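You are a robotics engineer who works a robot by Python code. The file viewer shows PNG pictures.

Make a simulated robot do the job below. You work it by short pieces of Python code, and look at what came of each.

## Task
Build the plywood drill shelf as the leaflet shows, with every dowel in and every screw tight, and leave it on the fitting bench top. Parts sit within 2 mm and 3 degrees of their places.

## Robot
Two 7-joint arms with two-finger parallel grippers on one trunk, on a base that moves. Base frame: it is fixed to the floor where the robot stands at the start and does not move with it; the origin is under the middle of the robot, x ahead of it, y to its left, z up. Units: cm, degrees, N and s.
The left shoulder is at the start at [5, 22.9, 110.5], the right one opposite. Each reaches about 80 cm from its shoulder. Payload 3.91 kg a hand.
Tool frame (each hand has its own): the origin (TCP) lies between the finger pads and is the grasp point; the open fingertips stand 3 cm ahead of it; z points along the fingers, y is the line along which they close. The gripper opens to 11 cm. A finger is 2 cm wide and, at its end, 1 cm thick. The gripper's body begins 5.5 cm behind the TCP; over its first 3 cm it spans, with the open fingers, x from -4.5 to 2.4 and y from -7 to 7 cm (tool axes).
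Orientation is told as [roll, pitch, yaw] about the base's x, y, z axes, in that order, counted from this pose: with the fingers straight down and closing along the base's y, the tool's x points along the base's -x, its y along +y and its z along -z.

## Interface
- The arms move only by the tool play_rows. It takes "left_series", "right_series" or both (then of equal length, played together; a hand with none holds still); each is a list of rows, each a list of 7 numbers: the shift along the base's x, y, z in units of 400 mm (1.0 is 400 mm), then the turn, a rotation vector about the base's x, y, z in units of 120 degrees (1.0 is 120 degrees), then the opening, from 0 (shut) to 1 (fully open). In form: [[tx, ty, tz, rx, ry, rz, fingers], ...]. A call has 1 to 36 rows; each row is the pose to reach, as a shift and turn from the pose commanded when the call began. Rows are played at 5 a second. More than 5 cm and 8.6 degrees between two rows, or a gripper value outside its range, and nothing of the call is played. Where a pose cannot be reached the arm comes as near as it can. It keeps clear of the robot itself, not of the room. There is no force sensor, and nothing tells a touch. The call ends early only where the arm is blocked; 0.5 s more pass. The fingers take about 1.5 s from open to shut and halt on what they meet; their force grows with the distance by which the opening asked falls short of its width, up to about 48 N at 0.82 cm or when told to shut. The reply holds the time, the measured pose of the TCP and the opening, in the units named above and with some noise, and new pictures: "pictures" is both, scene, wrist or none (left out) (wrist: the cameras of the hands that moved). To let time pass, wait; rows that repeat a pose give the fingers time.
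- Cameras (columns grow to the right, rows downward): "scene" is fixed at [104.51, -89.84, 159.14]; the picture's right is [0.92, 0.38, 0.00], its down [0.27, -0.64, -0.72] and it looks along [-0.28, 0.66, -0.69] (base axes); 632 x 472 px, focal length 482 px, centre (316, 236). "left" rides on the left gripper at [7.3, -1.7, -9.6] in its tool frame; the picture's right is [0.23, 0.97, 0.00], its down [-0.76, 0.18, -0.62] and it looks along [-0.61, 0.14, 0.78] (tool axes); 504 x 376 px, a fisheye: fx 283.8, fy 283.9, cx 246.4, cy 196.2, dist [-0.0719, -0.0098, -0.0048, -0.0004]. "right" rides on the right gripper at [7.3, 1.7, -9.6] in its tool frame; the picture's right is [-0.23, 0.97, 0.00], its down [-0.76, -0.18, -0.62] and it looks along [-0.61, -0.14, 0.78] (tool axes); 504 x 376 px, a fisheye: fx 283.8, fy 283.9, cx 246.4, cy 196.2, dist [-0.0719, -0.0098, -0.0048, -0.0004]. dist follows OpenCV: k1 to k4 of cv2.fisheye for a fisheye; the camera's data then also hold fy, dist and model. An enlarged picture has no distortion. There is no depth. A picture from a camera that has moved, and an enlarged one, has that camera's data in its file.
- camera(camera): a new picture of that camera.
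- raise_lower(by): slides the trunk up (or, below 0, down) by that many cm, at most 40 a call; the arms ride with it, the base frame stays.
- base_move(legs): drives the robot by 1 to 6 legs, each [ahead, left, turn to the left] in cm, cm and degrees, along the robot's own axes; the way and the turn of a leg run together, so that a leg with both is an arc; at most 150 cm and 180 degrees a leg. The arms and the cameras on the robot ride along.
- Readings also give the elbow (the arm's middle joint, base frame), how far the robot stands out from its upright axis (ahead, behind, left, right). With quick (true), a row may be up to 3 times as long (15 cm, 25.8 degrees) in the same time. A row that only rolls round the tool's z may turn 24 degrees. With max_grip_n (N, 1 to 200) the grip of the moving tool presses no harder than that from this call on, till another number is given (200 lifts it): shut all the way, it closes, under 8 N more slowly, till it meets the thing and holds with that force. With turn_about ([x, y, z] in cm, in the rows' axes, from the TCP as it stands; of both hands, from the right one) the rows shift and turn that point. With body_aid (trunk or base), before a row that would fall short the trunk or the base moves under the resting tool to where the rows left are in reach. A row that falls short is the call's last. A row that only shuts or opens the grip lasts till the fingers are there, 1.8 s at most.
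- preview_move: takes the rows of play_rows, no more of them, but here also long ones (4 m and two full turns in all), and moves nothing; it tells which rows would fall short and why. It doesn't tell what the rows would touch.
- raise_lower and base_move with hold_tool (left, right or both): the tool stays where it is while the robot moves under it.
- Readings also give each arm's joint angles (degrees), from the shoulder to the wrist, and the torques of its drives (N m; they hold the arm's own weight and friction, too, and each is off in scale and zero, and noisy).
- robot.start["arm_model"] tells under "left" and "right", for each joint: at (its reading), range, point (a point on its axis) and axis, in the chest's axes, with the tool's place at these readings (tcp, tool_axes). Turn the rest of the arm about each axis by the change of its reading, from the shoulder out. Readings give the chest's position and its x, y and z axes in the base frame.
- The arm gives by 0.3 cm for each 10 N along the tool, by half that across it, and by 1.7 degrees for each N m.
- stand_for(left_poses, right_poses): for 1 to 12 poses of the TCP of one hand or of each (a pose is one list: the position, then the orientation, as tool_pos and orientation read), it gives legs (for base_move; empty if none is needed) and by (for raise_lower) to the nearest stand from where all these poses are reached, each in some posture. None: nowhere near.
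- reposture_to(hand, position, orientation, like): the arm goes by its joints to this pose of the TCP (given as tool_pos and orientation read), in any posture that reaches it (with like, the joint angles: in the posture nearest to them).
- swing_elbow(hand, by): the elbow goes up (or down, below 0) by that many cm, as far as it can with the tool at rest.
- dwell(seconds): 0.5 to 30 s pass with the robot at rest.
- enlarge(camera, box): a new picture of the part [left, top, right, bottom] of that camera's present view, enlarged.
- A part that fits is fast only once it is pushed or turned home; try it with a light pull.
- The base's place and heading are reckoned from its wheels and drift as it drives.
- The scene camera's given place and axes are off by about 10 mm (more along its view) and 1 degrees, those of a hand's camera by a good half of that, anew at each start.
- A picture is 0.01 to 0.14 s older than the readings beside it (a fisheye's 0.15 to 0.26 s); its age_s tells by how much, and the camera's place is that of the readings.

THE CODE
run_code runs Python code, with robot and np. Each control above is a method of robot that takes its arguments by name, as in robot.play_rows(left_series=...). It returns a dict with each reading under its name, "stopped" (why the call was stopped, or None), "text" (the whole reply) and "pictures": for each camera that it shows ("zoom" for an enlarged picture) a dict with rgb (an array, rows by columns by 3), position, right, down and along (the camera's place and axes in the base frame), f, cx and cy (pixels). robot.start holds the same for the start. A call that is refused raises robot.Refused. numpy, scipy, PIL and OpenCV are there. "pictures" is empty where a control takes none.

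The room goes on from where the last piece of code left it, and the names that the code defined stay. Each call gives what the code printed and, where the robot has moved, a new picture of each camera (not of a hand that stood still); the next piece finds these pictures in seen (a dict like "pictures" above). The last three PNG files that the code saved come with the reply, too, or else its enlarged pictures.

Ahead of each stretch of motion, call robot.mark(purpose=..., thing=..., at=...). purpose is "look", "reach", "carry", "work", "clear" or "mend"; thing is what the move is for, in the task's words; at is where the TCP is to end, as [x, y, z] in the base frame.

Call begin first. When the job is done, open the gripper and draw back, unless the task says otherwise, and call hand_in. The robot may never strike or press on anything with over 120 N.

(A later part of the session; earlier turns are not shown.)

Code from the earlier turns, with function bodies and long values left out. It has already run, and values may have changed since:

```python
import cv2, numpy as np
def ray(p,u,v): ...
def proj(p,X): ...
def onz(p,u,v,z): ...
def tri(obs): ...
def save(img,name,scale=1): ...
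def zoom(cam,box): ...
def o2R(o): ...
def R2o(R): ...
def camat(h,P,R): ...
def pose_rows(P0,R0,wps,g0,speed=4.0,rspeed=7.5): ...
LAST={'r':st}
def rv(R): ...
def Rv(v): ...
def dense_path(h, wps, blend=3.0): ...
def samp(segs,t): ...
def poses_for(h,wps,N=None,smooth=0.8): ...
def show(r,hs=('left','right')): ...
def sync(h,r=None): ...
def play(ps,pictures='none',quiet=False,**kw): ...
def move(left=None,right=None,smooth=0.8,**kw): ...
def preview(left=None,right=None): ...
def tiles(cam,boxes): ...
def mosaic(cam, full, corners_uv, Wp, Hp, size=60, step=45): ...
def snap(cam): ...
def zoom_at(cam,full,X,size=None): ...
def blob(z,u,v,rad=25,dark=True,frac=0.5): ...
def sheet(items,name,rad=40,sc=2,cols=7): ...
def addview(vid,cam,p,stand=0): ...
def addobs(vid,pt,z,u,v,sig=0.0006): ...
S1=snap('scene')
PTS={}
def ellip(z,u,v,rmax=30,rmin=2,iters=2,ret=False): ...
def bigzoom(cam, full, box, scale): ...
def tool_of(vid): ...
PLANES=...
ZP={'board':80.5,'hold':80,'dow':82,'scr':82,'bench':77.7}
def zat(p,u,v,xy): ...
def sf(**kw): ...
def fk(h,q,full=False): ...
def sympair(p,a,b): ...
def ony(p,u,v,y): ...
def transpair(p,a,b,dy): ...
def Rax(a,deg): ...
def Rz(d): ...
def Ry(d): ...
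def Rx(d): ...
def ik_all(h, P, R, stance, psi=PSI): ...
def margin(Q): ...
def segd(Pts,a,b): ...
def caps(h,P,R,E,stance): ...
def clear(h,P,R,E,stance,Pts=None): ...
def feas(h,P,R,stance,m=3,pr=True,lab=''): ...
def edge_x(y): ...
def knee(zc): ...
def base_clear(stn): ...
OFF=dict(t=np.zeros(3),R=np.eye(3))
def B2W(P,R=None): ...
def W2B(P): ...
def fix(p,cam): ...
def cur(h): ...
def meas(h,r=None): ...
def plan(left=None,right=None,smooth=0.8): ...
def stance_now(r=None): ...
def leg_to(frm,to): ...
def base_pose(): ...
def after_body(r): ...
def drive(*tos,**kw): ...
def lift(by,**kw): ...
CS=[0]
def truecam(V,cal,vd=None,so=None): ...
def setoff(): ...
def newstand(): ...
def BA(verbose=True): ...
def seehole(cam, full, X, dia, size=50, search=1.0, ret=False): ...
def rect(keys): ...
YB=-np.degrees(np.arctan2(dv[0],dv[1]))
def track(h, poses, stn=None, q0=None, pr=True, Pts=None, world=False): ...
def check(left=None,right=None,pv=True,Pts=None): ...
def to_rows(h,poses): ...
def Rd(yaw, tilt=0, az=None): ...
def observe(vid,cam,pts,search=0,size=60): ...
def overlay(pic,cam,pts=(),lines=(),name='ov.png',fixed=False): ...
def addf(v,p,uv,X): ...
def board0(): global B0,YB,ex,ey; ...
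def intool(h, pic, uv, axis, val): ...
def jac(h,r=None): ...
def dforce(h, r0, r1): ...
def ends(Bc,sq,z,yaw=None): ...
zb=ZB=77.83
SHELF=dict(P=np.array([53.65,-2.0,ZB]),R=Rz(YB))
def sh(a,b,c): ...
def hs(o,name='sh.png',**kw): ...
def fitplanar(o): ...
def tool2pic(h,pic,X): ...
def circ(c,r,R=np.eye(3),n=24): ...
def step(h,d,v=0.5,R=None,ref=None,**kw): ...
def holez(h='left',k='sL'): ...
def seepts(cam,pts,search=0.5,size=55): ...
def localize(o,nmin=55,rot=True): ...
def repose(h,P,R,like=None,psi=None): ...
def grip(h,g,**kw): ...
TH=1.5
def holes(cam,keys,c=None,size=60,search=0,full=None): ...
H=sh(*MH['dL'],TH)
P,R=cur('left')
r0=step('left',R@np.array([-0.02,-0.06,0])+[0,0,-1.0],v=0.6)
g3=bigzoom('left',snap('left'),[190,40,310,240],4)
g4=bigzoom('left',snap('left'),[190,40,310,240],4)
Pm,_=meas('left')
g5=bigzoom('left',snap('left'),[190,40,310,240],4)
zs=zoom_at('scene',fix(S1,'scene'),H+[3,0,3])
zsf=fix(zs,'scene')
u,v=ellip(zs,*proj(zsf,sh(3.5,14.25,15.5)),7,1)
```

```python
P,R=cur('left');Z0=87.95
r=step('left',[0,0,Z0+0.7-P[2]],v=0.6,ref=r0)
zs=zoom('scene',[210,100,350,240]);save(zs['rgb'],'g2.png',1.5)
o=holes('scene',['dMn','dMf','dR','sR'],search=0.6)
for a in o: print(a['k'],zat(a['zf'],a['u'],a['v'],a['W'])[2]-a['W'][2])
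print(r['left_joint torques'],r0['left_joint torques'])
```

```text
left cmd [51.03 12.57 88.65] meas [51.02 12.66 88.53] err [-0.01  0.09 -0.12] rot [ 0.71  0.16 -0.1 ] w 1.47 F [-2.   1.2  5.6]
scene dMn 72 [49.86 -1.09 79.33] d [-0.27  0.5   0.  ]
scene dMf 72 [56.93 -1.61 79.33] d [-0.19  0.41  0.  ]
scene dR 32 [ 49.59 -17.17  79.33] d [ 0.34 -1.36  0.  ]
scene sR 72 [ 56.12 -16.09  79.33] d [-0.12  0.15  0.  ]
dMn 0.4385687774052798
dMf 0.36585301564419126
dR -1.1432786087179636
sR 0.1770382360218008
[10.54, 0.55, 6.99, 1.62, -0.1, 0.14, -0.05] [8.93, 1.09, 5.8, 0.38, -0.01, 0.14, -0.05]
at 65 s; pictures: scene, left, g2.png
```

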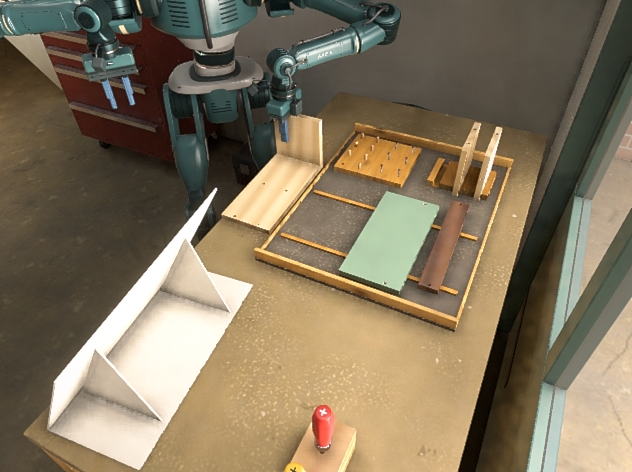

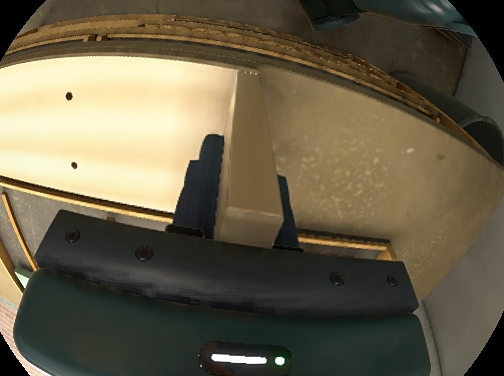

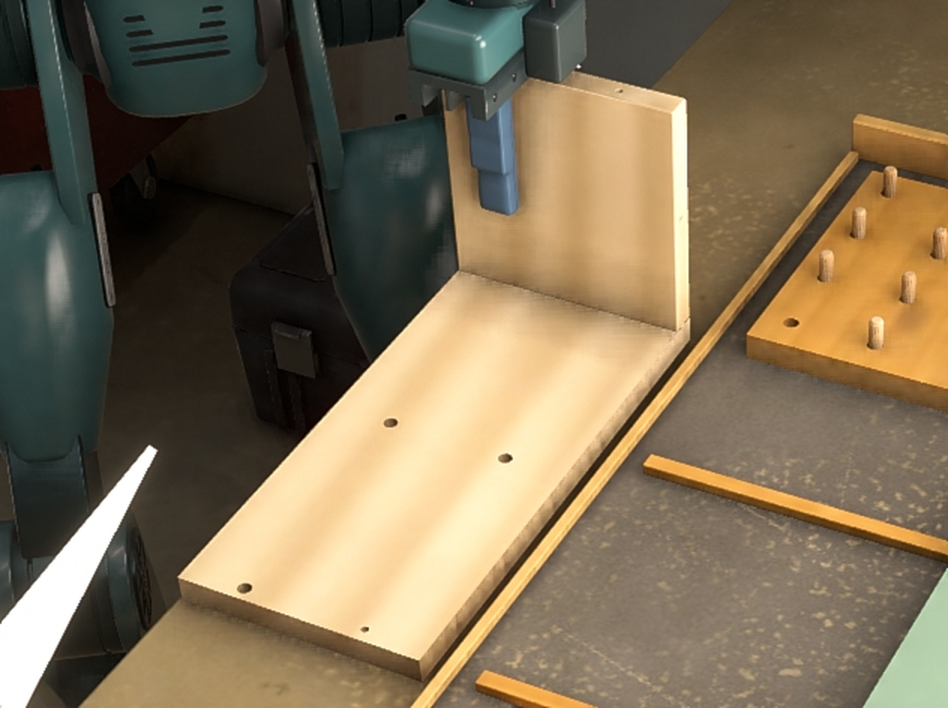

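```python
r=step('left',[0,0,-0.72],v=0.5)
P,R=cur('left')
robot.mark(purpose='clear',thing='left side panel',at=W2B(P+[0,0,14]).tolist())
r=move([dict(g=4/11,n=2.5),dict(P=P+[0,0,10.5],v=3),dict(P=P+[-2,2,14],v=3)],smooth=0.3)
o=holes('scene',['dMn','dMf','dR','sR'],search=0.25);SHELF['P'],SHELF['R']=fitplanar(o);YS=rv(SHELF['R'])[2]
def Rh(roll=0,yaw=None,pitch=0):
    # fingers level, pointing into the shelf's front; camera up at roll 0
    yaw=YS if yaw is None else yaw
    return Rz(yaw)@Ry(pitch)@Rx(roll)@np.array([[0,0,1],[0,-1,0],[1,0,0.]])
print(np.linalg.det(Rh()))
for stn in [(17,10,20,118),(15,12,20,118),(12,10,25,118)]:
  print(stn)
  for lab,P,R in [('grip up',sh(-2,14.25,4.2),Rh(0)),('pre',sh(-12,14.25,4.2),Rh(0)),('level',sh(-2,7,11.3),Rh(-180)),('tent',sh(-2,11,10),Rh(-206))]:
    Q,E,ps=ik_all('left',P,R,stn,np.array([-120.,-90,-60]));ok=margin(Q)>0;print('  ',lab,[(int(p),q.round().astype(int).tolist()) for p,q in zip(ps[ok],Q[ok])])
  feas('right',PTS['S0']+[0,0,2],Rd(90),stn)
```

```text
left cmd [51.03 12.57 87.93] meas [50.95 12.62 88.04] err [-0.08  0.05  0.11] rot [-0.11 -0.09 -0.3 ] w 1.47 F 
left [48.73, 13.81, 101.91] [-0.2, -0.2, -5.6] w 3.96 err [ 0.01  0.16 -0.02] [-0.22 -0.18 -0.3 ] q [88.3, 51.4, -80.7, 136.4, 94.8, -96.3, 136.5]
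scene dMn 72 [50.13 -1.6  79.33] d [-0.01 -0.01  0.  ]
scene dMf 72 [57.13 -2.06 79.33] d [ 0.01 -0.03  0.  ]
scene dR 72 [ 49.19 -15.83  79.33] d [-0.07 -0.02  0.  ]
scene sR 72 [ 56.19 -16.29  79.33] d [-0.05 -0.05  0.  ]
fit [53.63 -1.84] -3.78 res 0.012
1.0
(17, 10, 20, 118)
   grip up [(-120, [38, 7, -114, 92, -58, -83, -71]), (-90, [56, -5, -136, 92, -37, -99, -57]), (-120, [38, 7, -114, 92, 122, 83, 109]), (-90, [56, -5, -136, 92, 143, 99, 123])]
   pre [(-120, [41, 5, -133, 101, -57, -104, -70]), (-120, [41, 5, -133, 101, 123, 104, 110])]
   level [(-120, [43, -5, -114, 96, -49, -92, 99]), (-90, [62, -17, -132, 96, -26, -105, 117]), (-120, [43, -5, -114, 96, 131, 92, -81]), (-90, [62, -17, -132, 96, 154, 105, -63])]
   tent [(-120, [43, 3, -113, 99, -52, -88, 126]), (-90, [62, -10, -132, 99, -31, -104, 144]), (-120, [43, 3, -113, 99, 128, 88, -54]), (-90, [62, -10, -132, 99, 149, 104, -36])]
 right psi -180.0 175.0 36 best 80.0 [80.0, 20.0, -102.0, 54.0, 92.0, -72.0, -36.0] m 43 E [ 60.  -8. 113.]
(15, 12, 20, 118)
   grip up [(-120, [39, 3, -112, 86, -57, -81, -71]), (-90, [55, -8, -134, 86, -35, -96, -57]), (-120, [39, 3, -112, 86, 123, 81, 109]), (-90, [55, -8, -134, 86, 145, 96, 123])]
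   pre [(-120, [40, 3, -129, 98, -56, -101, -71]), (-120, [40, 3, -129, 98, 124, 101, 109])]
   level [(-120, [43, -9, -113, 90, -47, -89, 99]), (-90, [61, -20, -130, 90, -25, -101, 116]), (-120, [43, -9, -113, 90, 133, 89, -81]), (-90, [61, -20, -130, 90, 155, 101, -64])]
   tent [(-120, [43, -1, -112, 94, -50, -86, 126]), (-90, [61, -13, -130, 94, -29, -100, 143]), (-120, [43, -1, -112, 94, 130, 86, -54]), (-90, [61, -13, -130, 94, 151, 100, -37])]
 right psi -180.0 175.0 40 best 80.0 [80.0, 20.0, -102.0, 49.0, 93.0, -73.0, -41.0] m 42 E [ 58.  -6. 112.]
(12, 10, 25, 118)
   grip up [(-120, [39, 2, -108, 82, -59, -70, -70]), (-90, [55, -8, -130, 82, -39, -85, -56]), (-120, [39, 2, -108, 82, 121, 70, 110]), (-90, [55, -8, -130, 82, 141, 85, 124])]
   pre [(-120, [39, 6, -122, 96, -59, -88, -71]), (-90, [55, -9, -143, 96, -38, -105, -56]), (-120, [39, 6, -122, 96, 121, 88, 109]), (-90, [55, -9, -143, 96, 142, 105, 124])]
   level [(-120, [43, -9, -109, 87, -48, -79, 100]), (-90, [62, -18, -127, 87, -27, -92, 116]), (-120, [43, -9, -109, 87, 132, 79, -80]), (-90, [62, -18, -127, 87, 153, 92, -64])]
   tent [(-120, [43, -2, -108, 90, -51, -76, 127]), (-90, [61, -11, -127, 90, -32, -90, 143]), (-120, [43, -2, -108, 90, 129, 76, -53]), (-90, [61, -11, -127, 90, 148, 90, -37])]
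 right psi -180.0 175.0 57 best 75.0 [81.0, 20.0, -106.0, 40.0, 99.0, -71.0, -46.0] m 38 E [ 57.  -4. 113.]
at 69 s; pictures: scene, left, 519_zoom.png, 520_zoom.png, 521_zoom.png
```

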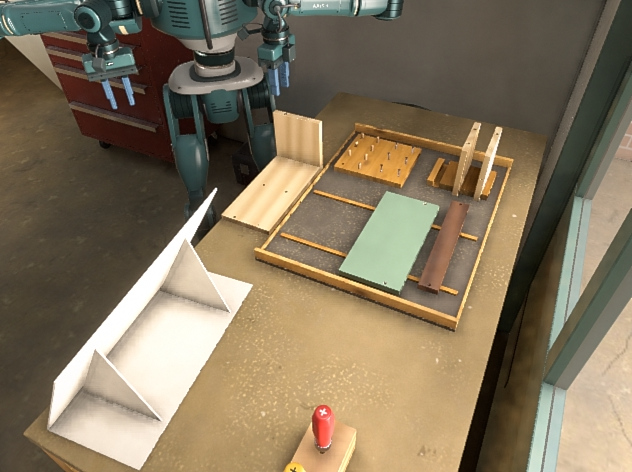

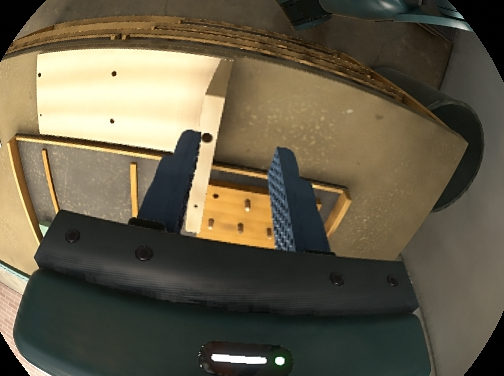

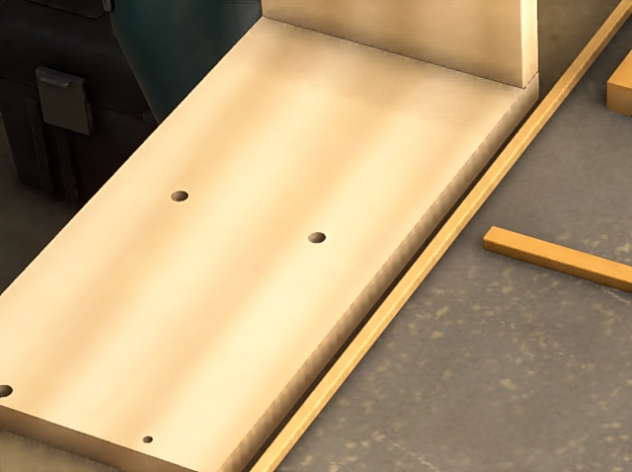

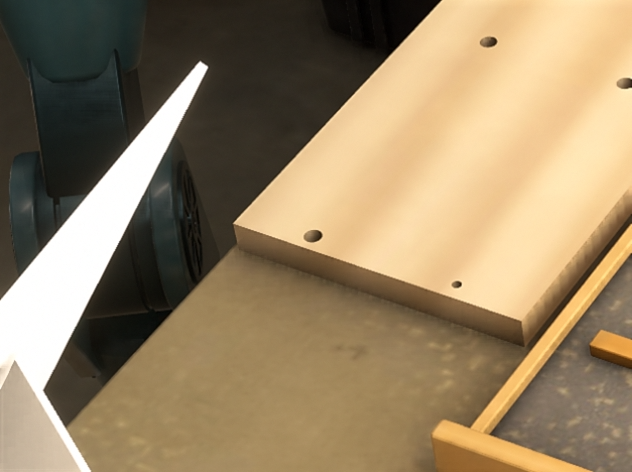

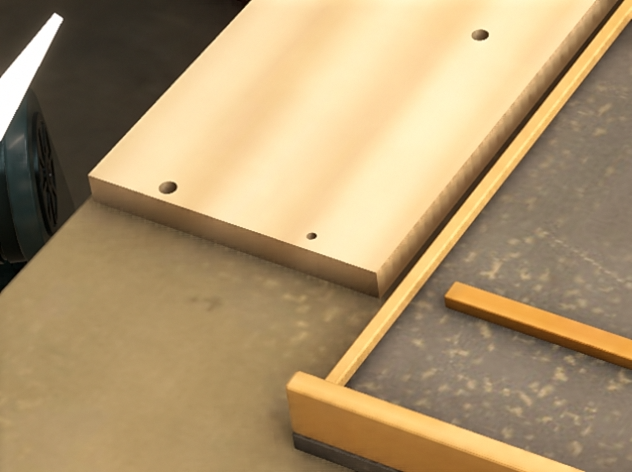

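```python
robot.mark(purpose='reach',thing='left side panel',at=W2B(sh(-2,14.25,3.4)).tolist())
r=drive((15,11,22));newstand()
print(meas('left')[0],meas('right')[0],stance_now())
```

```text
legs [[2.5, -20.7, 77.1]]
None base [14.24, 11.36, 21.5] chest [14.28, 11.39, 117.78] t 72.3 out [40.1, 29.5, 52.1, 56.9]
left [36.57, 37.69, 101.88] [-0.2, -0.3, 72.9] w 3.96 err [0. 0. 0.] [0. 0. 0.] q [88.2, 51.4, -80.7, 136.3, 94.7, -96.3, 136.5]
right [50.91, 0.36, 102.95] [0.0, 0.0, -148.2] w 3.19 err [0. 0. 0.] [0. 0. 0.] q [95.9, 68.8, -86.0, 138.6, -81.4, 94.7, 59.9]
[ 36.16  38.23 101.88] [ 51.63   1.36 102.95] (np.float64(14.678337232956588), np.float64(11.264444092127071), np.float64(23.247861078816822), np.float64(117.78))
at 72 s; pictures: scene, right, left
```

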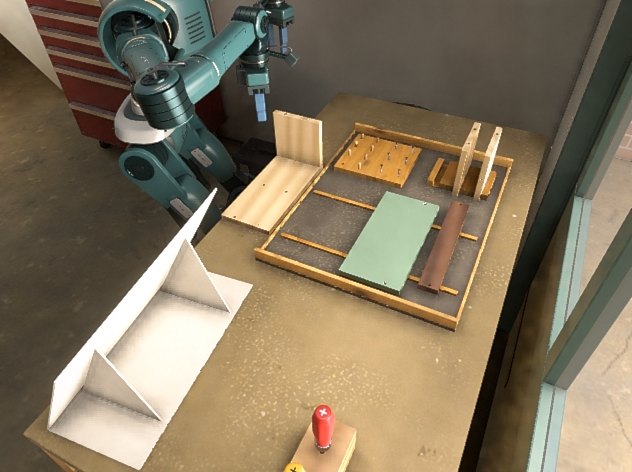

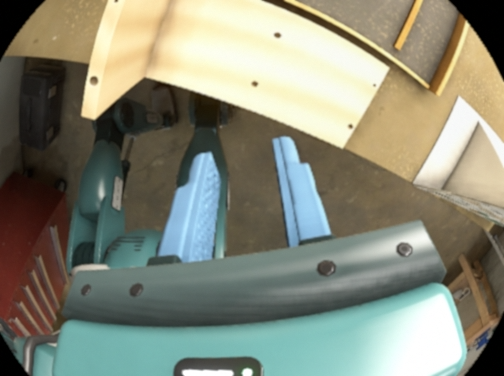

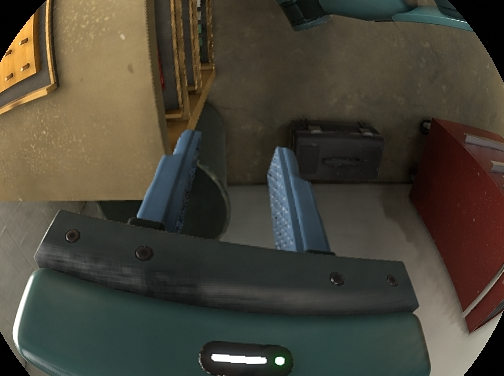

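```python
o=holes('right',['dMn','dMf'],search=1.5,size=60);localize(o)
o=holes('right',['dMn','dMf','dR','sR'],search=0.15,size=50)+seepts('right',[('top',sh(-3.5,14.25,15.5),.8)],search=0.1,size=50);hs(o);localize(o)
print(stance_now())
GC=3.4
Lprof=np.array([[-15,0],[-15,1.5],[15,0],[15,15.5],[13.5,15.5]])
def flip_wps(prof,grip_bc,b0,b1,ph0,ph1,a=-2.0,clr=2.0,roll0=180,n=36,v=3.5,w=5.5,g=None):
    out=[]
    for s in np.linspace(0,1,n+1):
        ph=ph0+(ph1-ph0)*s;rel=np.c_[np.zeros(len(prof)),prof-grip_bc]@Rx(ph).T
        ss=s*s*(3-2*s);out.append(dict(P=sh(a,b0+(b1-b0)*ss,-rel[:,2].min()+clr),R=Rh(roll0+ph),v=v,w=w))
    return out
pre=sh(-12.5,14.25,GC);G=sh(-2,14.25,GC)
wl=[dict(P=[39,27,93],R=Rh(180,yaw=30,pitch=45)),dict(P=pre,R=Rh(180),g=4/11)]
fw=flip_wps(Lprof,np.array([14.25,GC]),14.25,6,0,180)
wr=[dict(P=[46,-24,113],R=Rd(-150))]
check(wl,wr)
ps=plan(wl+[dict(P=G)]+fw);out=track('left',ps['left']);print([o[0].round().astype(int).tolist() for o in out[::6]])
```

```text
right dMn 72 [50.6  -0.09 79.33] d [0.46 1.51 0.  ]
right dMf 72 [57.57 -0.31 79.33] d [0.44 1.76 0.  ]
stand [ 0.37 -0.41 -0.26] dth -2.0 res 0.013
right dMn 72 [50.15 -1.61 79.33] d [ 0.01 -0.    0.  ]
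right dMf 72 [57.11 -2.07 79.33] d [-0.01  0.    0.  ]
right dR 72 [ 49.21 -15.79  79.33] d [0.01 0.03 0.  ]
right sR 72 [ 56.18 -16.24  79.33] d [-0.    0.04  0.  ]
right top 54 [51.13 12.51 93.33] d [ 0.05 -0.11  0.  ]
stand [ 0.37 -0.42 -0.27] dth -0.01 res 0.022
(np.float64(14.654201796479654), np.float64(10.987219927920233), np.float64(21.233795110598564), np.float64(117.78))
left n 18 min margin -7.5 min clear 41.3 max jump 21 end q [54.0, -11.0, -147.0, 97.0, -35.0, -114.0, 126.0] E [35.3 35.8 98.5] psi -92.0
right n 18 min margin 0.8 min clear 11.9 max jump 16 end q [82.0, 125.0, -51.0, 133.0, -64.0, 109.0, 6.0] E [ 22.1 -38.9 121.4] psi 100.0
left hand would fall short: row 9, 10, 11, 12, 13, 14, 15, 16, 17, 18 (row 9: the arm would meet the robot's body; short by 1.5 cm and 6.0 degrees; no clear posture reaches the last pose from here; it does with the base -7.1 cm ahead and 7.1 to the left; it does with the tool turned by [0.0, 0.0, -30.0] degrees about the base axes; with body_aid the robot looks for a place from which the rows are in reach)
left n 54 min margin -7.2 min clear 31.5 max jump 20 end q [62.0, -18.0, -124.0, 94.0, -26.0, -100.0, -69.0] E [ 38.5  32.9 103.3] psi -94.0
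[[88, 49, -82, 138, 91, -97, 138], [86, 19, -105, 144, 52, -110, 144], [86, -24, -144, 126, 28, -116, 164], [58, -11, -142, 91, -31, -103, 128], [81, -13, -131, 110, -15, -106, 99], [103, -16, -120, 121, 6, -106, 70], [110, -20, -115, 119, 14, -105, 38], [91, -21, -118, 112, -2, -108, -5], [66, -20, -128, 95, -22, -102, -40]]
at 72 s; pictures: scene, sh.png
```

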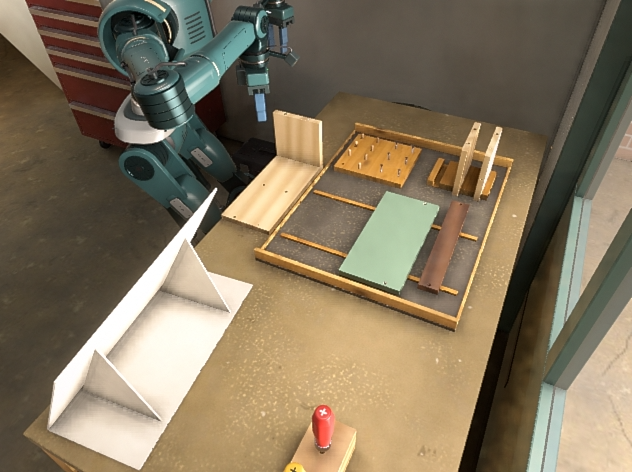

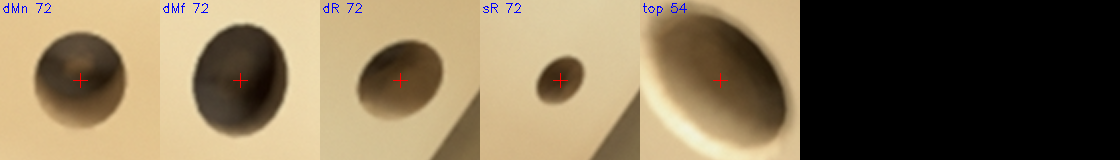

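```python
def pv(h,poses):
    rows=to_rows(h,[(W2B(P),OFF['R'].T@R,0.3) for P,R in poses]);r=robot.preview_move(**{h+'_series':rows});print(r['text'][:420]);return r
app=[(sh(-5,16,22),Rh(180,pitch=85)),(sh(-5,14.25,16),Rh(180,pitch=60)),(sh(-4,14.25,10),Rh(180,pitch=30)),(sh(-2.5,14.25,6),Rh(180,pitch=8)),(G,Rh(180))]
pv('left',app)
for b1 in (6,12,18):
    fw=flip_wps(Lprof,np.array([14.25,GC]),14.25,b1,0,180,n=12);pv('left',app+[(w['P'],w['R']) for w in fw])
```

```text
every row is in reach
left hand would fall short: row 12, 13, 14, 15, 16, 17, 18 (row 12: the arm would meet the robot's body; short by 0.6 cm and 10.0 degrees; another posture of the arm reaches the last pose; with body_aid the robot looks for a place from which the rows are in reach)
every row is in reach
every row is in reach
at 72 s; pictures: scene
```

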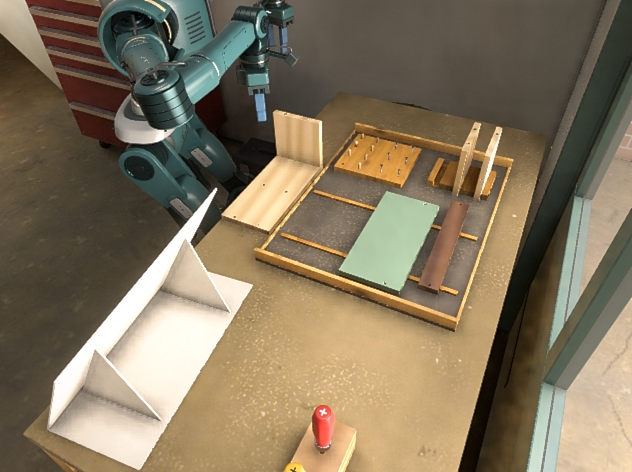

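```python
wl=[dict(P=sh(-5.5,14.6,22),R=Rh(180,pitch=80)),dict(P=sh(-6,14.25,16),R=Rh(180,pitch=58),v=3),dict(P=sh(-5.8,14.25,10),R=Rh(180,pitch=30),v=3),dict(P=sh(-4,14.25,5.5),R=Rh(180,pitch=8),v=2.5),dict(P=sh(-3,14.25,GC),R=Rh(180),v=2),dict(P=G,v=1)]
wr=[dict(P=[50,-22,112],R=Rd(-160))]
ps=plan(wl,wr,smooth=0.5)
edge=np.array([sh(-7,14.25,c) for c in np.linspace(0,15.5,32)]+[sh(a,14.25,15.5) for a in np.linspace(-7,7,20)])
res=[]
for P,R,g in ps['left']:
    P,R=B2W(P,R);T=(edge-P)@R;m=(T[:,0]>-5.5)&(T[:,0]<3.5)&(np.abs(T[:,1])<7);ins=(np.abs(T[:,0])<1.2)&(T[:,2]<3.3)
    res.append((round(float(T[m,2].min()),1) if m.any() else None,round(float(np.abs(T[ins,1]).max()),1) if ins.any() else None))
print(res);track('left',ps['left']);track('right',ps['right'])
print(robot.preview_move(**{h+'_series':to_rows(h,p) for h,p in ps.items()})['text'])
```

```text
[(None, None), (None, None), (None, None), (None, None), (None, None), (None, None), (None, None), (None, None), (7.0, None), (6.8, None), (6.4, None), (5.5, None), (3.5, None), (1.6, 0.1), (-0.1, 0.0), (-1.4, 0.0), (-2.5, 0.0), (-3.3, 0.0), (-3.8, 0.0), (-4.1, 0.0), (-4.0, 0.0), (-3.8, 0.0), (-3.9, 0.0), (-4.5, 0.0), (-5.0, 0.0)]
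left n 25 min margin 4.2 min clear 39.1 max jump 10 end q [60.0, -13.0, -142.0, 85.0, -28.0, -98.0, 131.0] E [ 37.5  35.6 101.6] psi -78.0
right n 25 min margin 3.3 min clear 11.8 max jump 25 end q [78.0, 115.0, -51.0, 130.0, -67.0, 107.0, 21.0] E [ 27.4 -39.4 121.5] psi 98.0
every row is in reach
at 72 s; pictures: scene
```

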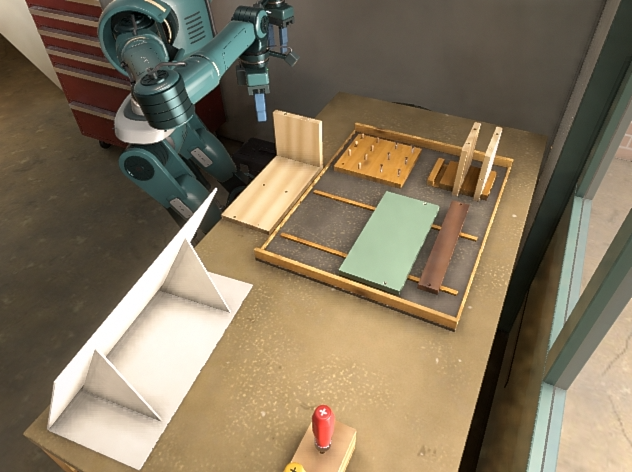

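```python
r=play(ps)
zs=zoom('scene',[210,90,350,240]);r0=grip('left',0)
robot.mark(purpose='carry',thing='bottom board with left side, turned over',at=W2B(sh(-2,14.25,12.1)).tolist())
r=step('left',[0,0,2.2],v=0.8,ref=r0,pictures='both')
zs2=zoom('scene',[210,90,350,240]);save(np.hstack([zs['rgb'],zs2['rgb']]),'g.png')
print(r0['left_joint torques'],r['left_joint torques'],r['left_joint angles'])
```

```text
left [52.32, 13.17, 81.29] [0.5, -89.8, -4.2] w 3.96 err [0.13 0.08 0.06] [ 0.01  0.2  -0.18] q [55.2, -7.3, -134.2, 85.6, -36.7, -93.7, 124.3]
right [49.68, -21.44, 112.14] [-0.2, -0.3, -159.7] w 3.19 err [-0.1  -0.01  0.14] [0.08 0.35 0.03] q [94.4, 111.3, -62.7, 130.2, -69.4, 114.6, 24.2]
left [52.26, 13.19, 81.44] [-11.1, -89.9, 7.5] w 1.46 err [0.07 0.1  0.21] [-0.01  0.1  -0.08] q [55.2, -7.3, -134.2, 85.6, -36.7, -93.7, 124.3]
left cmd [52.57 12.51 83.43] meas [52.63 12.65 83.43] err [0.06 0.14 0.  ] rot [0.58 0.16 0.22] w 1.48 F [-0.5 -2.4  5.8]
[8.03, -1.0, 4.2, 1.18, -0.34, -0.52, -0.03] [9.1, -3.82, 6.23, 2.76, -1.4, -0.73, 0.63] [53.6, -2.9, -127.4, 90.4, -41.2, -91.5, 116.9]
at 80 s; pictures: scene, right, left, g.png
```

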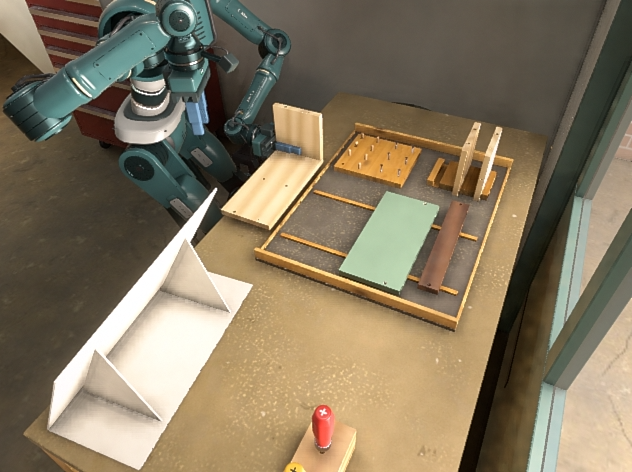

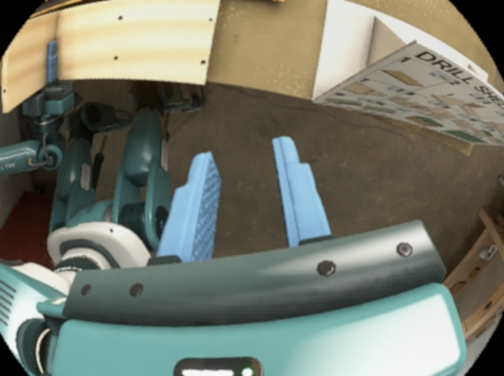

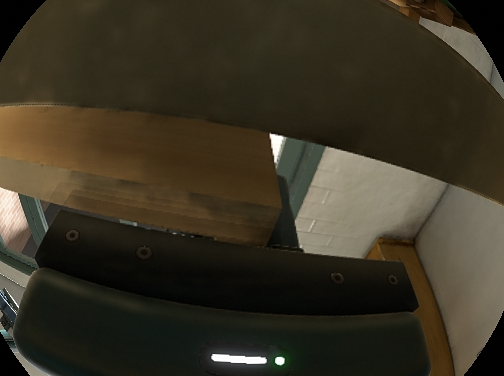

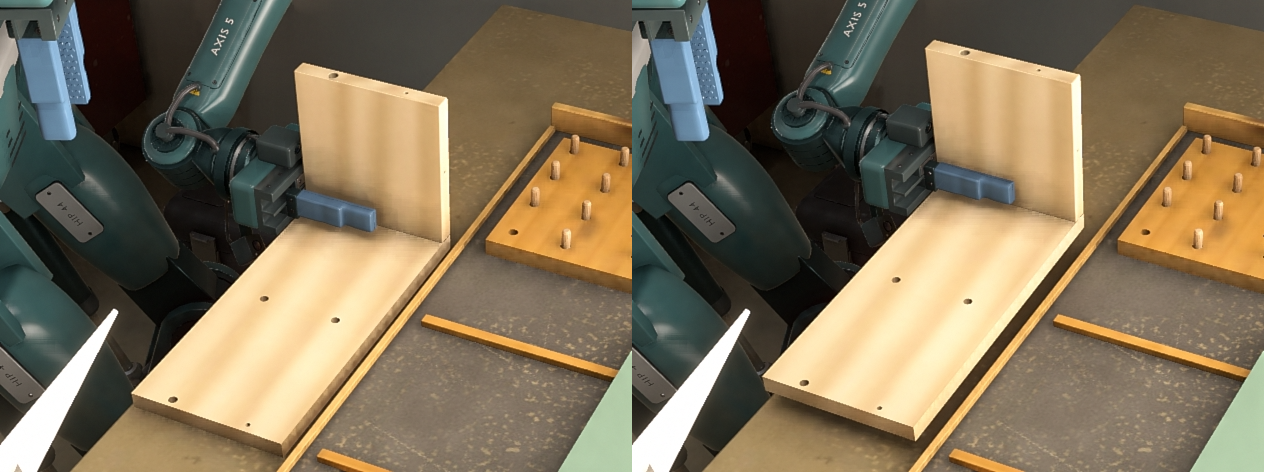

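```python
fw=flip_wps(Lprof,np.array([14.25,GC]),14.25,14.25,0,180,clr=2.4,n=60,w=6)[1:]
ps=plan(fw,smooth=1.2);print(len(ps['left']));track('left',ps['left'])
idx=np.linspace(0,len(ps['left'])-1,34).round().astype(int);t=robot.preview_move(left_series=to_rows('left',[ps['left'][i] for i in idx]))['text'];print(t)
if 'every row' in t:
    r=play(ps,pictures='both');print(r['left_joint torques'])
    zs=zoom('scene',[230,60,400,200])
```

```text
31
left n 31 min margin 4.1 min clear 39.2 max jump 8 end q [83.0, -19.0, -139.0, 107.0, -9.0, -107.0, -46.0] E [ 41.7  34.1 112.9] psi -62.0
every row is in reach
left [52.27, 13.19, 92.24] [165.0, 89.8, -18.6] w 1.48 err [ 0.08  0.1  -0.09] [-0.06 -0.19 -0.08] q [75.4, -10.6, -133.0, 106.4, -20.8, -103.8, -56.9]
[10.91, -1.21, 6.37, 1.02, -0.99, -0.83, -0.52]
at 87 s; pictures: scene, left, 552_zoom.png
```

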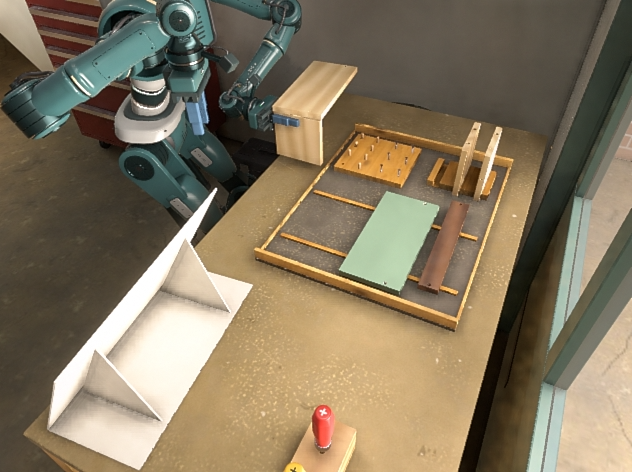

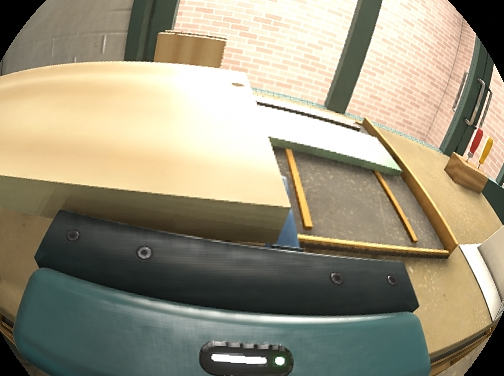

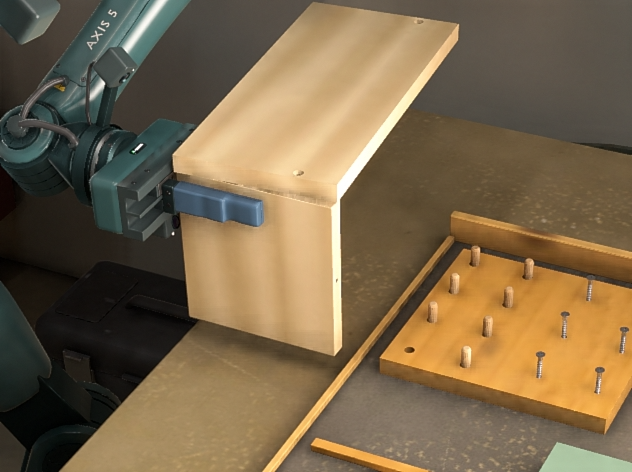

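```python
SF=bigzoom('scene',snap('scene'),[262,52,366,172],8);save(SF['rgb'],'g.png')
LF=bigzoom('left',snap('left'),[0,40,330,260],4);save(LF['rgb'],'g2.png')
```

```text
at 87 s; pictures: g.png, g2.png
```

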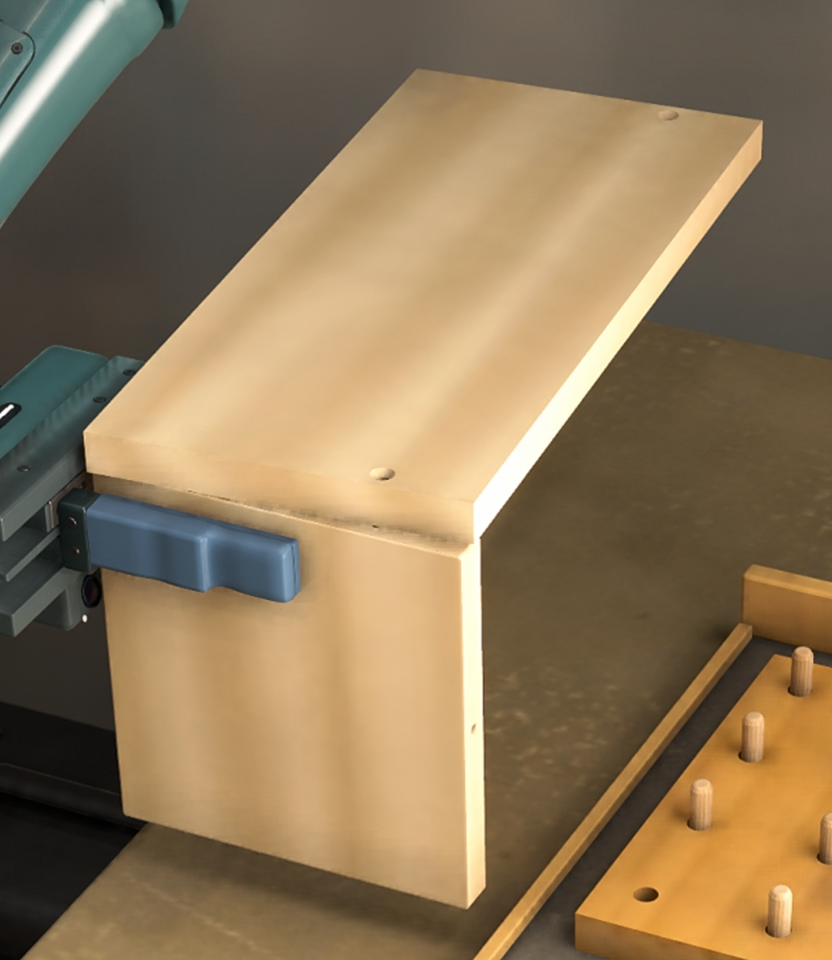

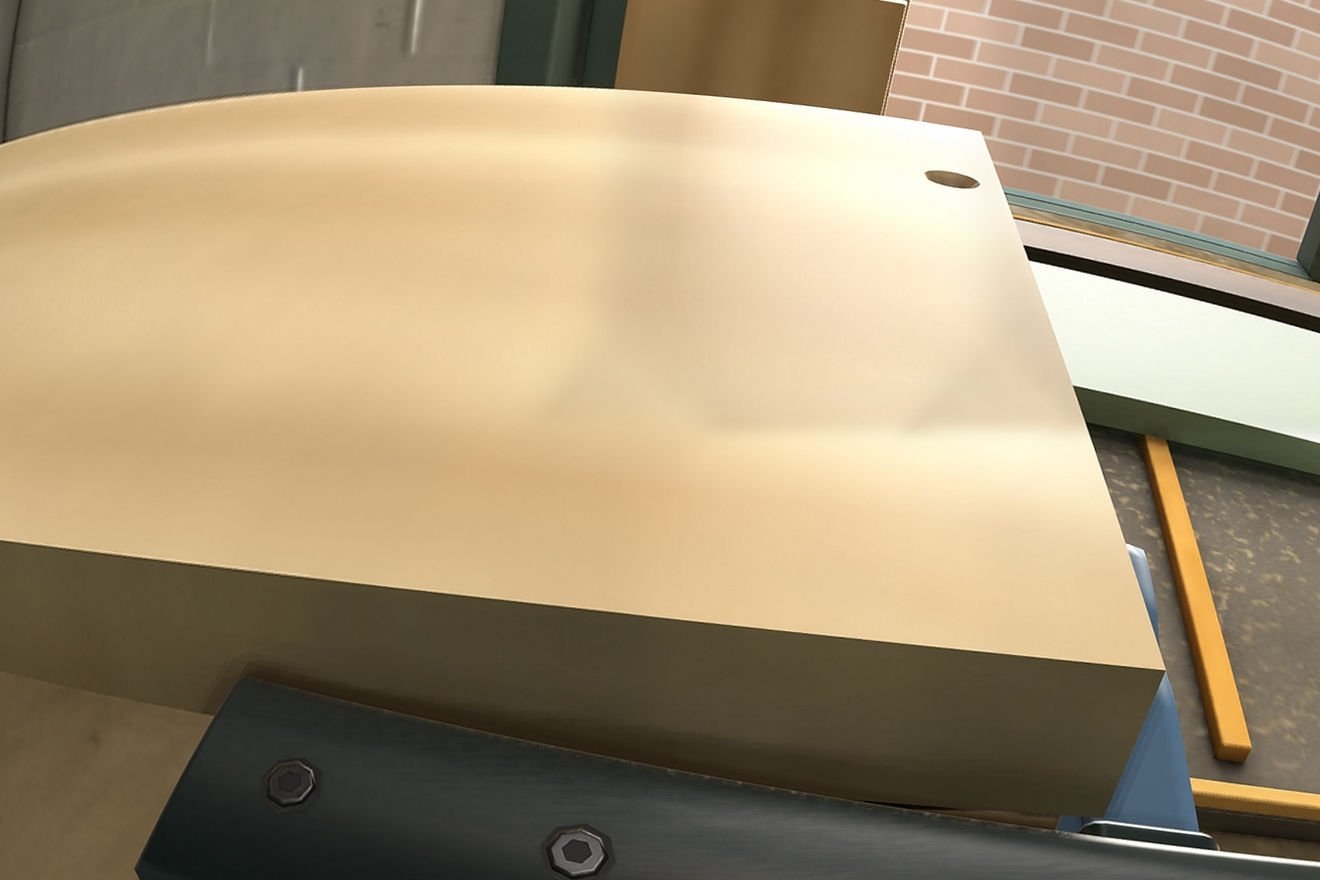

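```python
sf_=fix(SF,'scene');Pm,Rm=meas('left');zt_=Pm[2]+GC
cs=[onz(sf_,*uv,zt_) for uv in [(84,432),(473,501),(381,473)]];print(cs,'board end yaw',np.degrees(np.arctan2(*(cs[1]-cs[0])[1::-1])))
ps_=[onz(sf_,*uv,Pm[2]-12.1) for uv in [(123,815),(467,908),(485,887)]];print(ps_,np.degrees(np.arctan2(*(ps_[1]-ps_[0])[1::-1])))
r0=LAST['r'];rl=step('left',[0,0,-2.5],v=0.8,ref=r0)
S=PTS['S0'];RS=Rd(YB)
robot.mark(purpose='reach',thing='screw',at=W2B(S+[0,0,2]).tolist())
wr=[dict(P=[66,-6,105],R=Rd(-80),w=8),dict(P=S+[0,0,9],R=RS,g=2.6/11,w=8),dict(P=S+[0,0,5],v=2)]
check(None,wr)
r=move(None,wr,pictures='both')
RB4=bigzoom('right',snap('right'),[170,60,330,240],5);overlay(RB4,'right',[PTS[k] for k in('S0','S3','S1','S4','HcFR')],name='g.png')
```

```text
[array([47.95, 11.55, 95.64]), array([61.79, 11.96, 95.64]), array([58.3 , 12.54, 95.64])] board end yaw 1.6746257098722572
[array([47.89, 11.8 , 80.14]), array([61.68, 10.99, 80.14]), array([61.8 , 12.36, 80.14])] -3.3873717447437355
left cmd [52.57 12.51 89.83] meas [52.64 12.47 90.31] err [ 0.07 -0.04  0.48] rot [ 0.05 -0.3  -0.28] w 1.48 F [ -2.1  -1.7 -11.7]
right n 23 min margin 3.1 min clear 8.5 max jump 19 end q [74.0, 22.0, -80.0, 52.0, -104.0, 84.0, -126.0] E [ 57.7  -7.5 110.1] psi 100.0
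every row is in reach
right [77.9, 14.71, 87.58] [-0.2, 0.1, -3.4] w 2.62 err [-0.07 -0.06  0.08] [-0.19  0.11  0.  ] q [74.4, 22.2, -80.9, 51.5, -103.3, 83.7, -126.2]
at 93 s; pictures: scene, right, left, g.png
```

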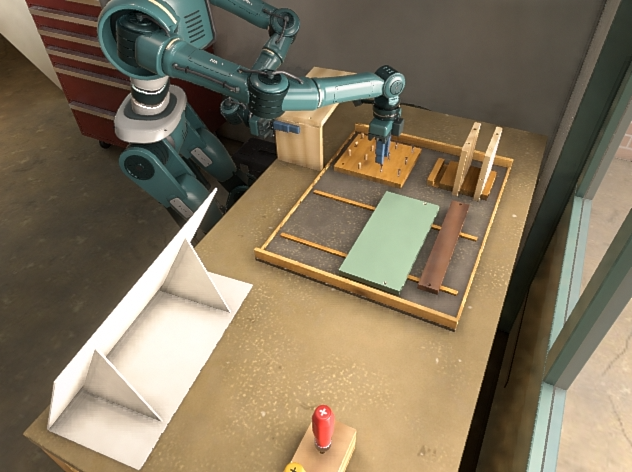

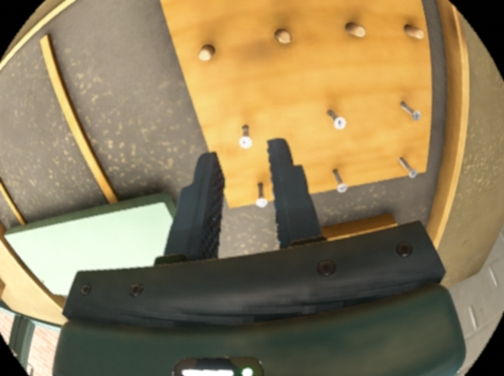

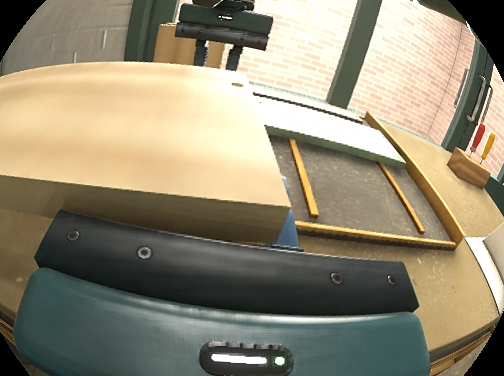

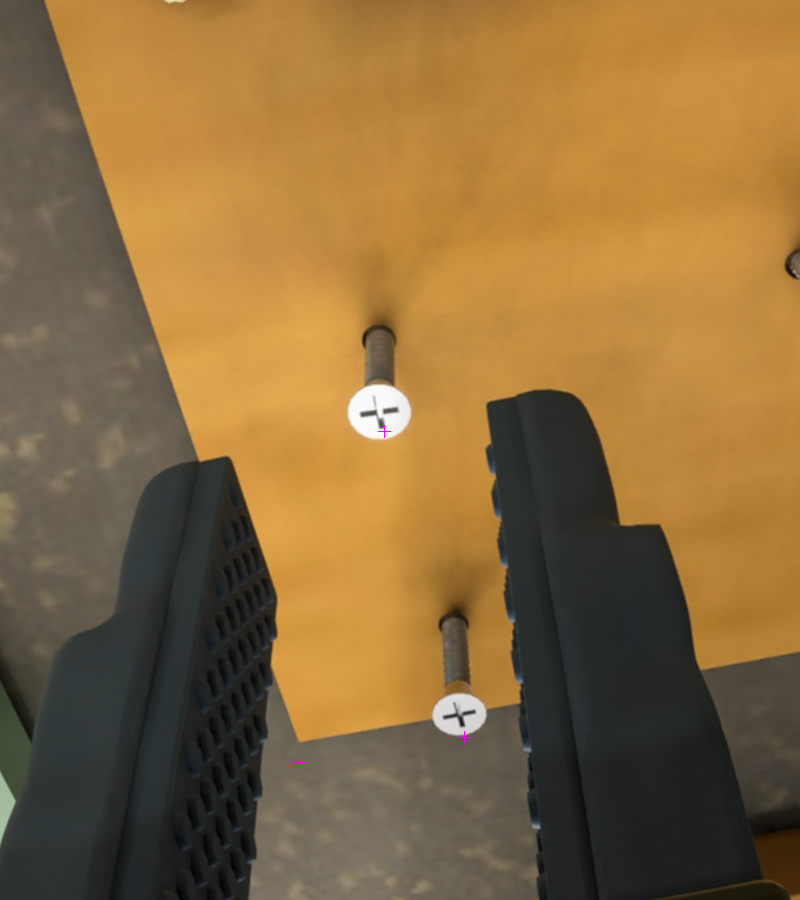

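```python
addview('R5','right',o[0]['z'],CS[0]);s1=fix(S1,'scene')
PLANES['b2']=lambda k:k.startswith('L_');ZP['b2']=79.33
for a in o[:4]:
    k='L_'+a['k'];PTS[k]=a['W'].copy();addobs('R5',k,a['z'],a['u'],a['v']);addobs('S',k,S1,*proj(s1,a['W']),sig=0.0003)
full=snap('right');addview('R6','right',full,CS[0]);it=[]
for k in ('S0','S1','S2','S3','S4','S5'):
    try:
        z=zoom_at('right',fix(full,'right'),PTS[k]-[0.3,0,0],50);u,v=proj(fix(z,'right'),PTS[k]-[0.3,0,0]);rp=z['f']*0.4/((PTS[k]-fix(z,'right')['position'])@z['along'])
        u,v,e,n=ellip(z,u,v,rp*1.7,rp*0.5,ret=True);it.append((k+' %d'%n,z,u,v))
        if n>62: addobs('R6',k,z,u,v)
    except Exception as e: print(k,'fail')
addobs('R6','HcFR',RB4,299,742,sig=0.001);addf('R6',RB4,(230,457),(1,-1.3,3));addf('R6',RB4,(487,402),(1,1.3,3));addf('R6',RB4,(277,605),(-1,-1.3,3))
sheet(it,'sh.png',rad=60);BA()
Pm,Rm=meas('right');u,v=ellip(RB4,379,411,45,12);print(intool('right',RB4,(u,v),2,Pm[2]-ZP['scr']),Rm.T@(PTS['S0']-Pm),intool('right',RB4,(379,340),2,Pm[2]-ZP['hold']))
print('head dia',np.linalg.norm(intool('right',RB4,(348,411),2,Pm[2]-ZP['scr'])-intool('right',RB4,(411,411),2,Pm[2]-ZP['scr'])))
```

```text
scene [ 0.05 -0.62 -1.39 -0.5  -1.07  0.92] sd [0.27 0.16 0.17 0.07 0.11 0.07]
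left [ 0.56  0.23 -0.78 -0.26  0.01  0.46] sd [0.03 0.03 0.05 0.07 0.09 0.07]
right [ 0.04 -0.   -0.78  0.28  0.03  0.1 ] sd [0.04 0.04 0.06 0.09 0.07 0.07]
{'board': np.float64(80.83), 'hold': np.float64(80.25), 'dow': np.float64(81.9), 'scr': np.float64(82.44), 'bench': np.float64(77.79), 'ptop': np.float64(92.84), 'b2': np.float64(79.3)} cost 70 803 stand [ 0.44 -0.37 -0.28]
{'R3': [0.01, -0.03, -0.02, 0.0, -0.01, -0.02], 'L4': [-0.03, -0.02, -0.05, -0.01, 0.02, -0.01], 'L5': [0.02, -0.01, 0.03, 0.01, -0.02, -0.02], 'L6': [0.0, 0.0, 0.01, 0.0, -0.01, 0.0], 'R5': [-0.03, -0.01, 0.01, -0.01, 0.02, -0.0], 'R6': [0.03, 0.01, 0.3, 0.0, -0.04, 0.01]}
[]
[0.47 0.6  1.77 1.3  1.36 1.09 1.18 0.76 0.42 1.24 1.96 2.48 0.99 0.89 1.59 1.2  1.46 1.38 1.83 1.84]
[0.06 0.03 5.14] [-0.03  0.07  5.14] [0.04 0.03 7.33]
head dia 0.7642641362683044
at 93 s; pictures: sh.png
```

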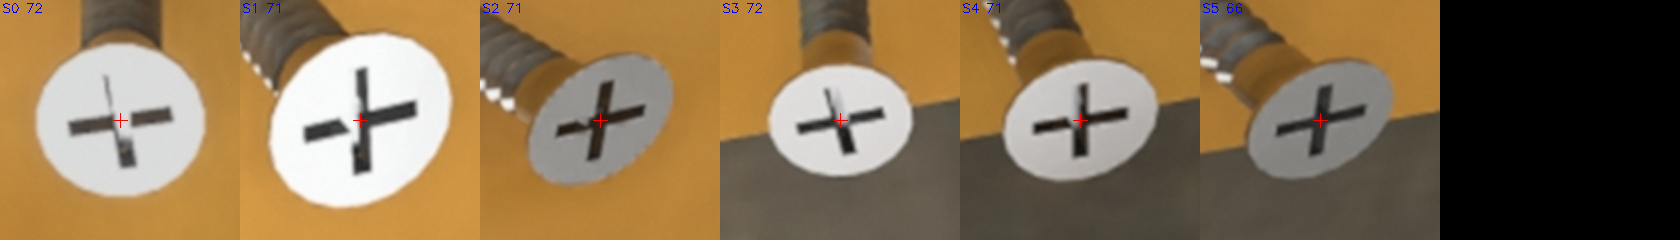

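```python
print(full['age_s'],full['position'],LAST['r']['time'])
def dwell(s=0.5):
    r=robot.dwell(seconds=s);LAST['r']=r;return r
r=dwell();show(r);f2=snap('right');print(f2['age_s'],f2['position'])
RB5=bigzoom('right',f2,[170,60,330,240],5);print(ellip(RB5,379,411,45,12),ellip(RB4,379,411,45,12))
```

```text
0.191 [70.6  16.98 97.22] 93.0
left [52.27, 13.06, 90.31] [-177.9, 89.6, -1.6] w 1.48 err [ 0.08 -0.03  0.48] [-0.01 -0.4  -0.18] q [67.0, -6.3, -129.8, 102.5, -29.6, -99.5, -62.3]
right [77.91, 14.66, 87.6] [-0.2, 0.0, -3.5] w 2.62 err [-0.06 -0.11  0.1 ] [-0.2   0.01 -0.1 ] q [74.4, 22.3, -80.9, 51.7, -103.3, 83.6, -126.1]
0.203 [70.61 16.94 97.23]
(383.669677734375, 426.539794921875) (378.8155212402344, 411.5400390625)
at 94 s; pictures: scene, 593_zoom.png, 594_zoom.png, 595_zoom.png
```

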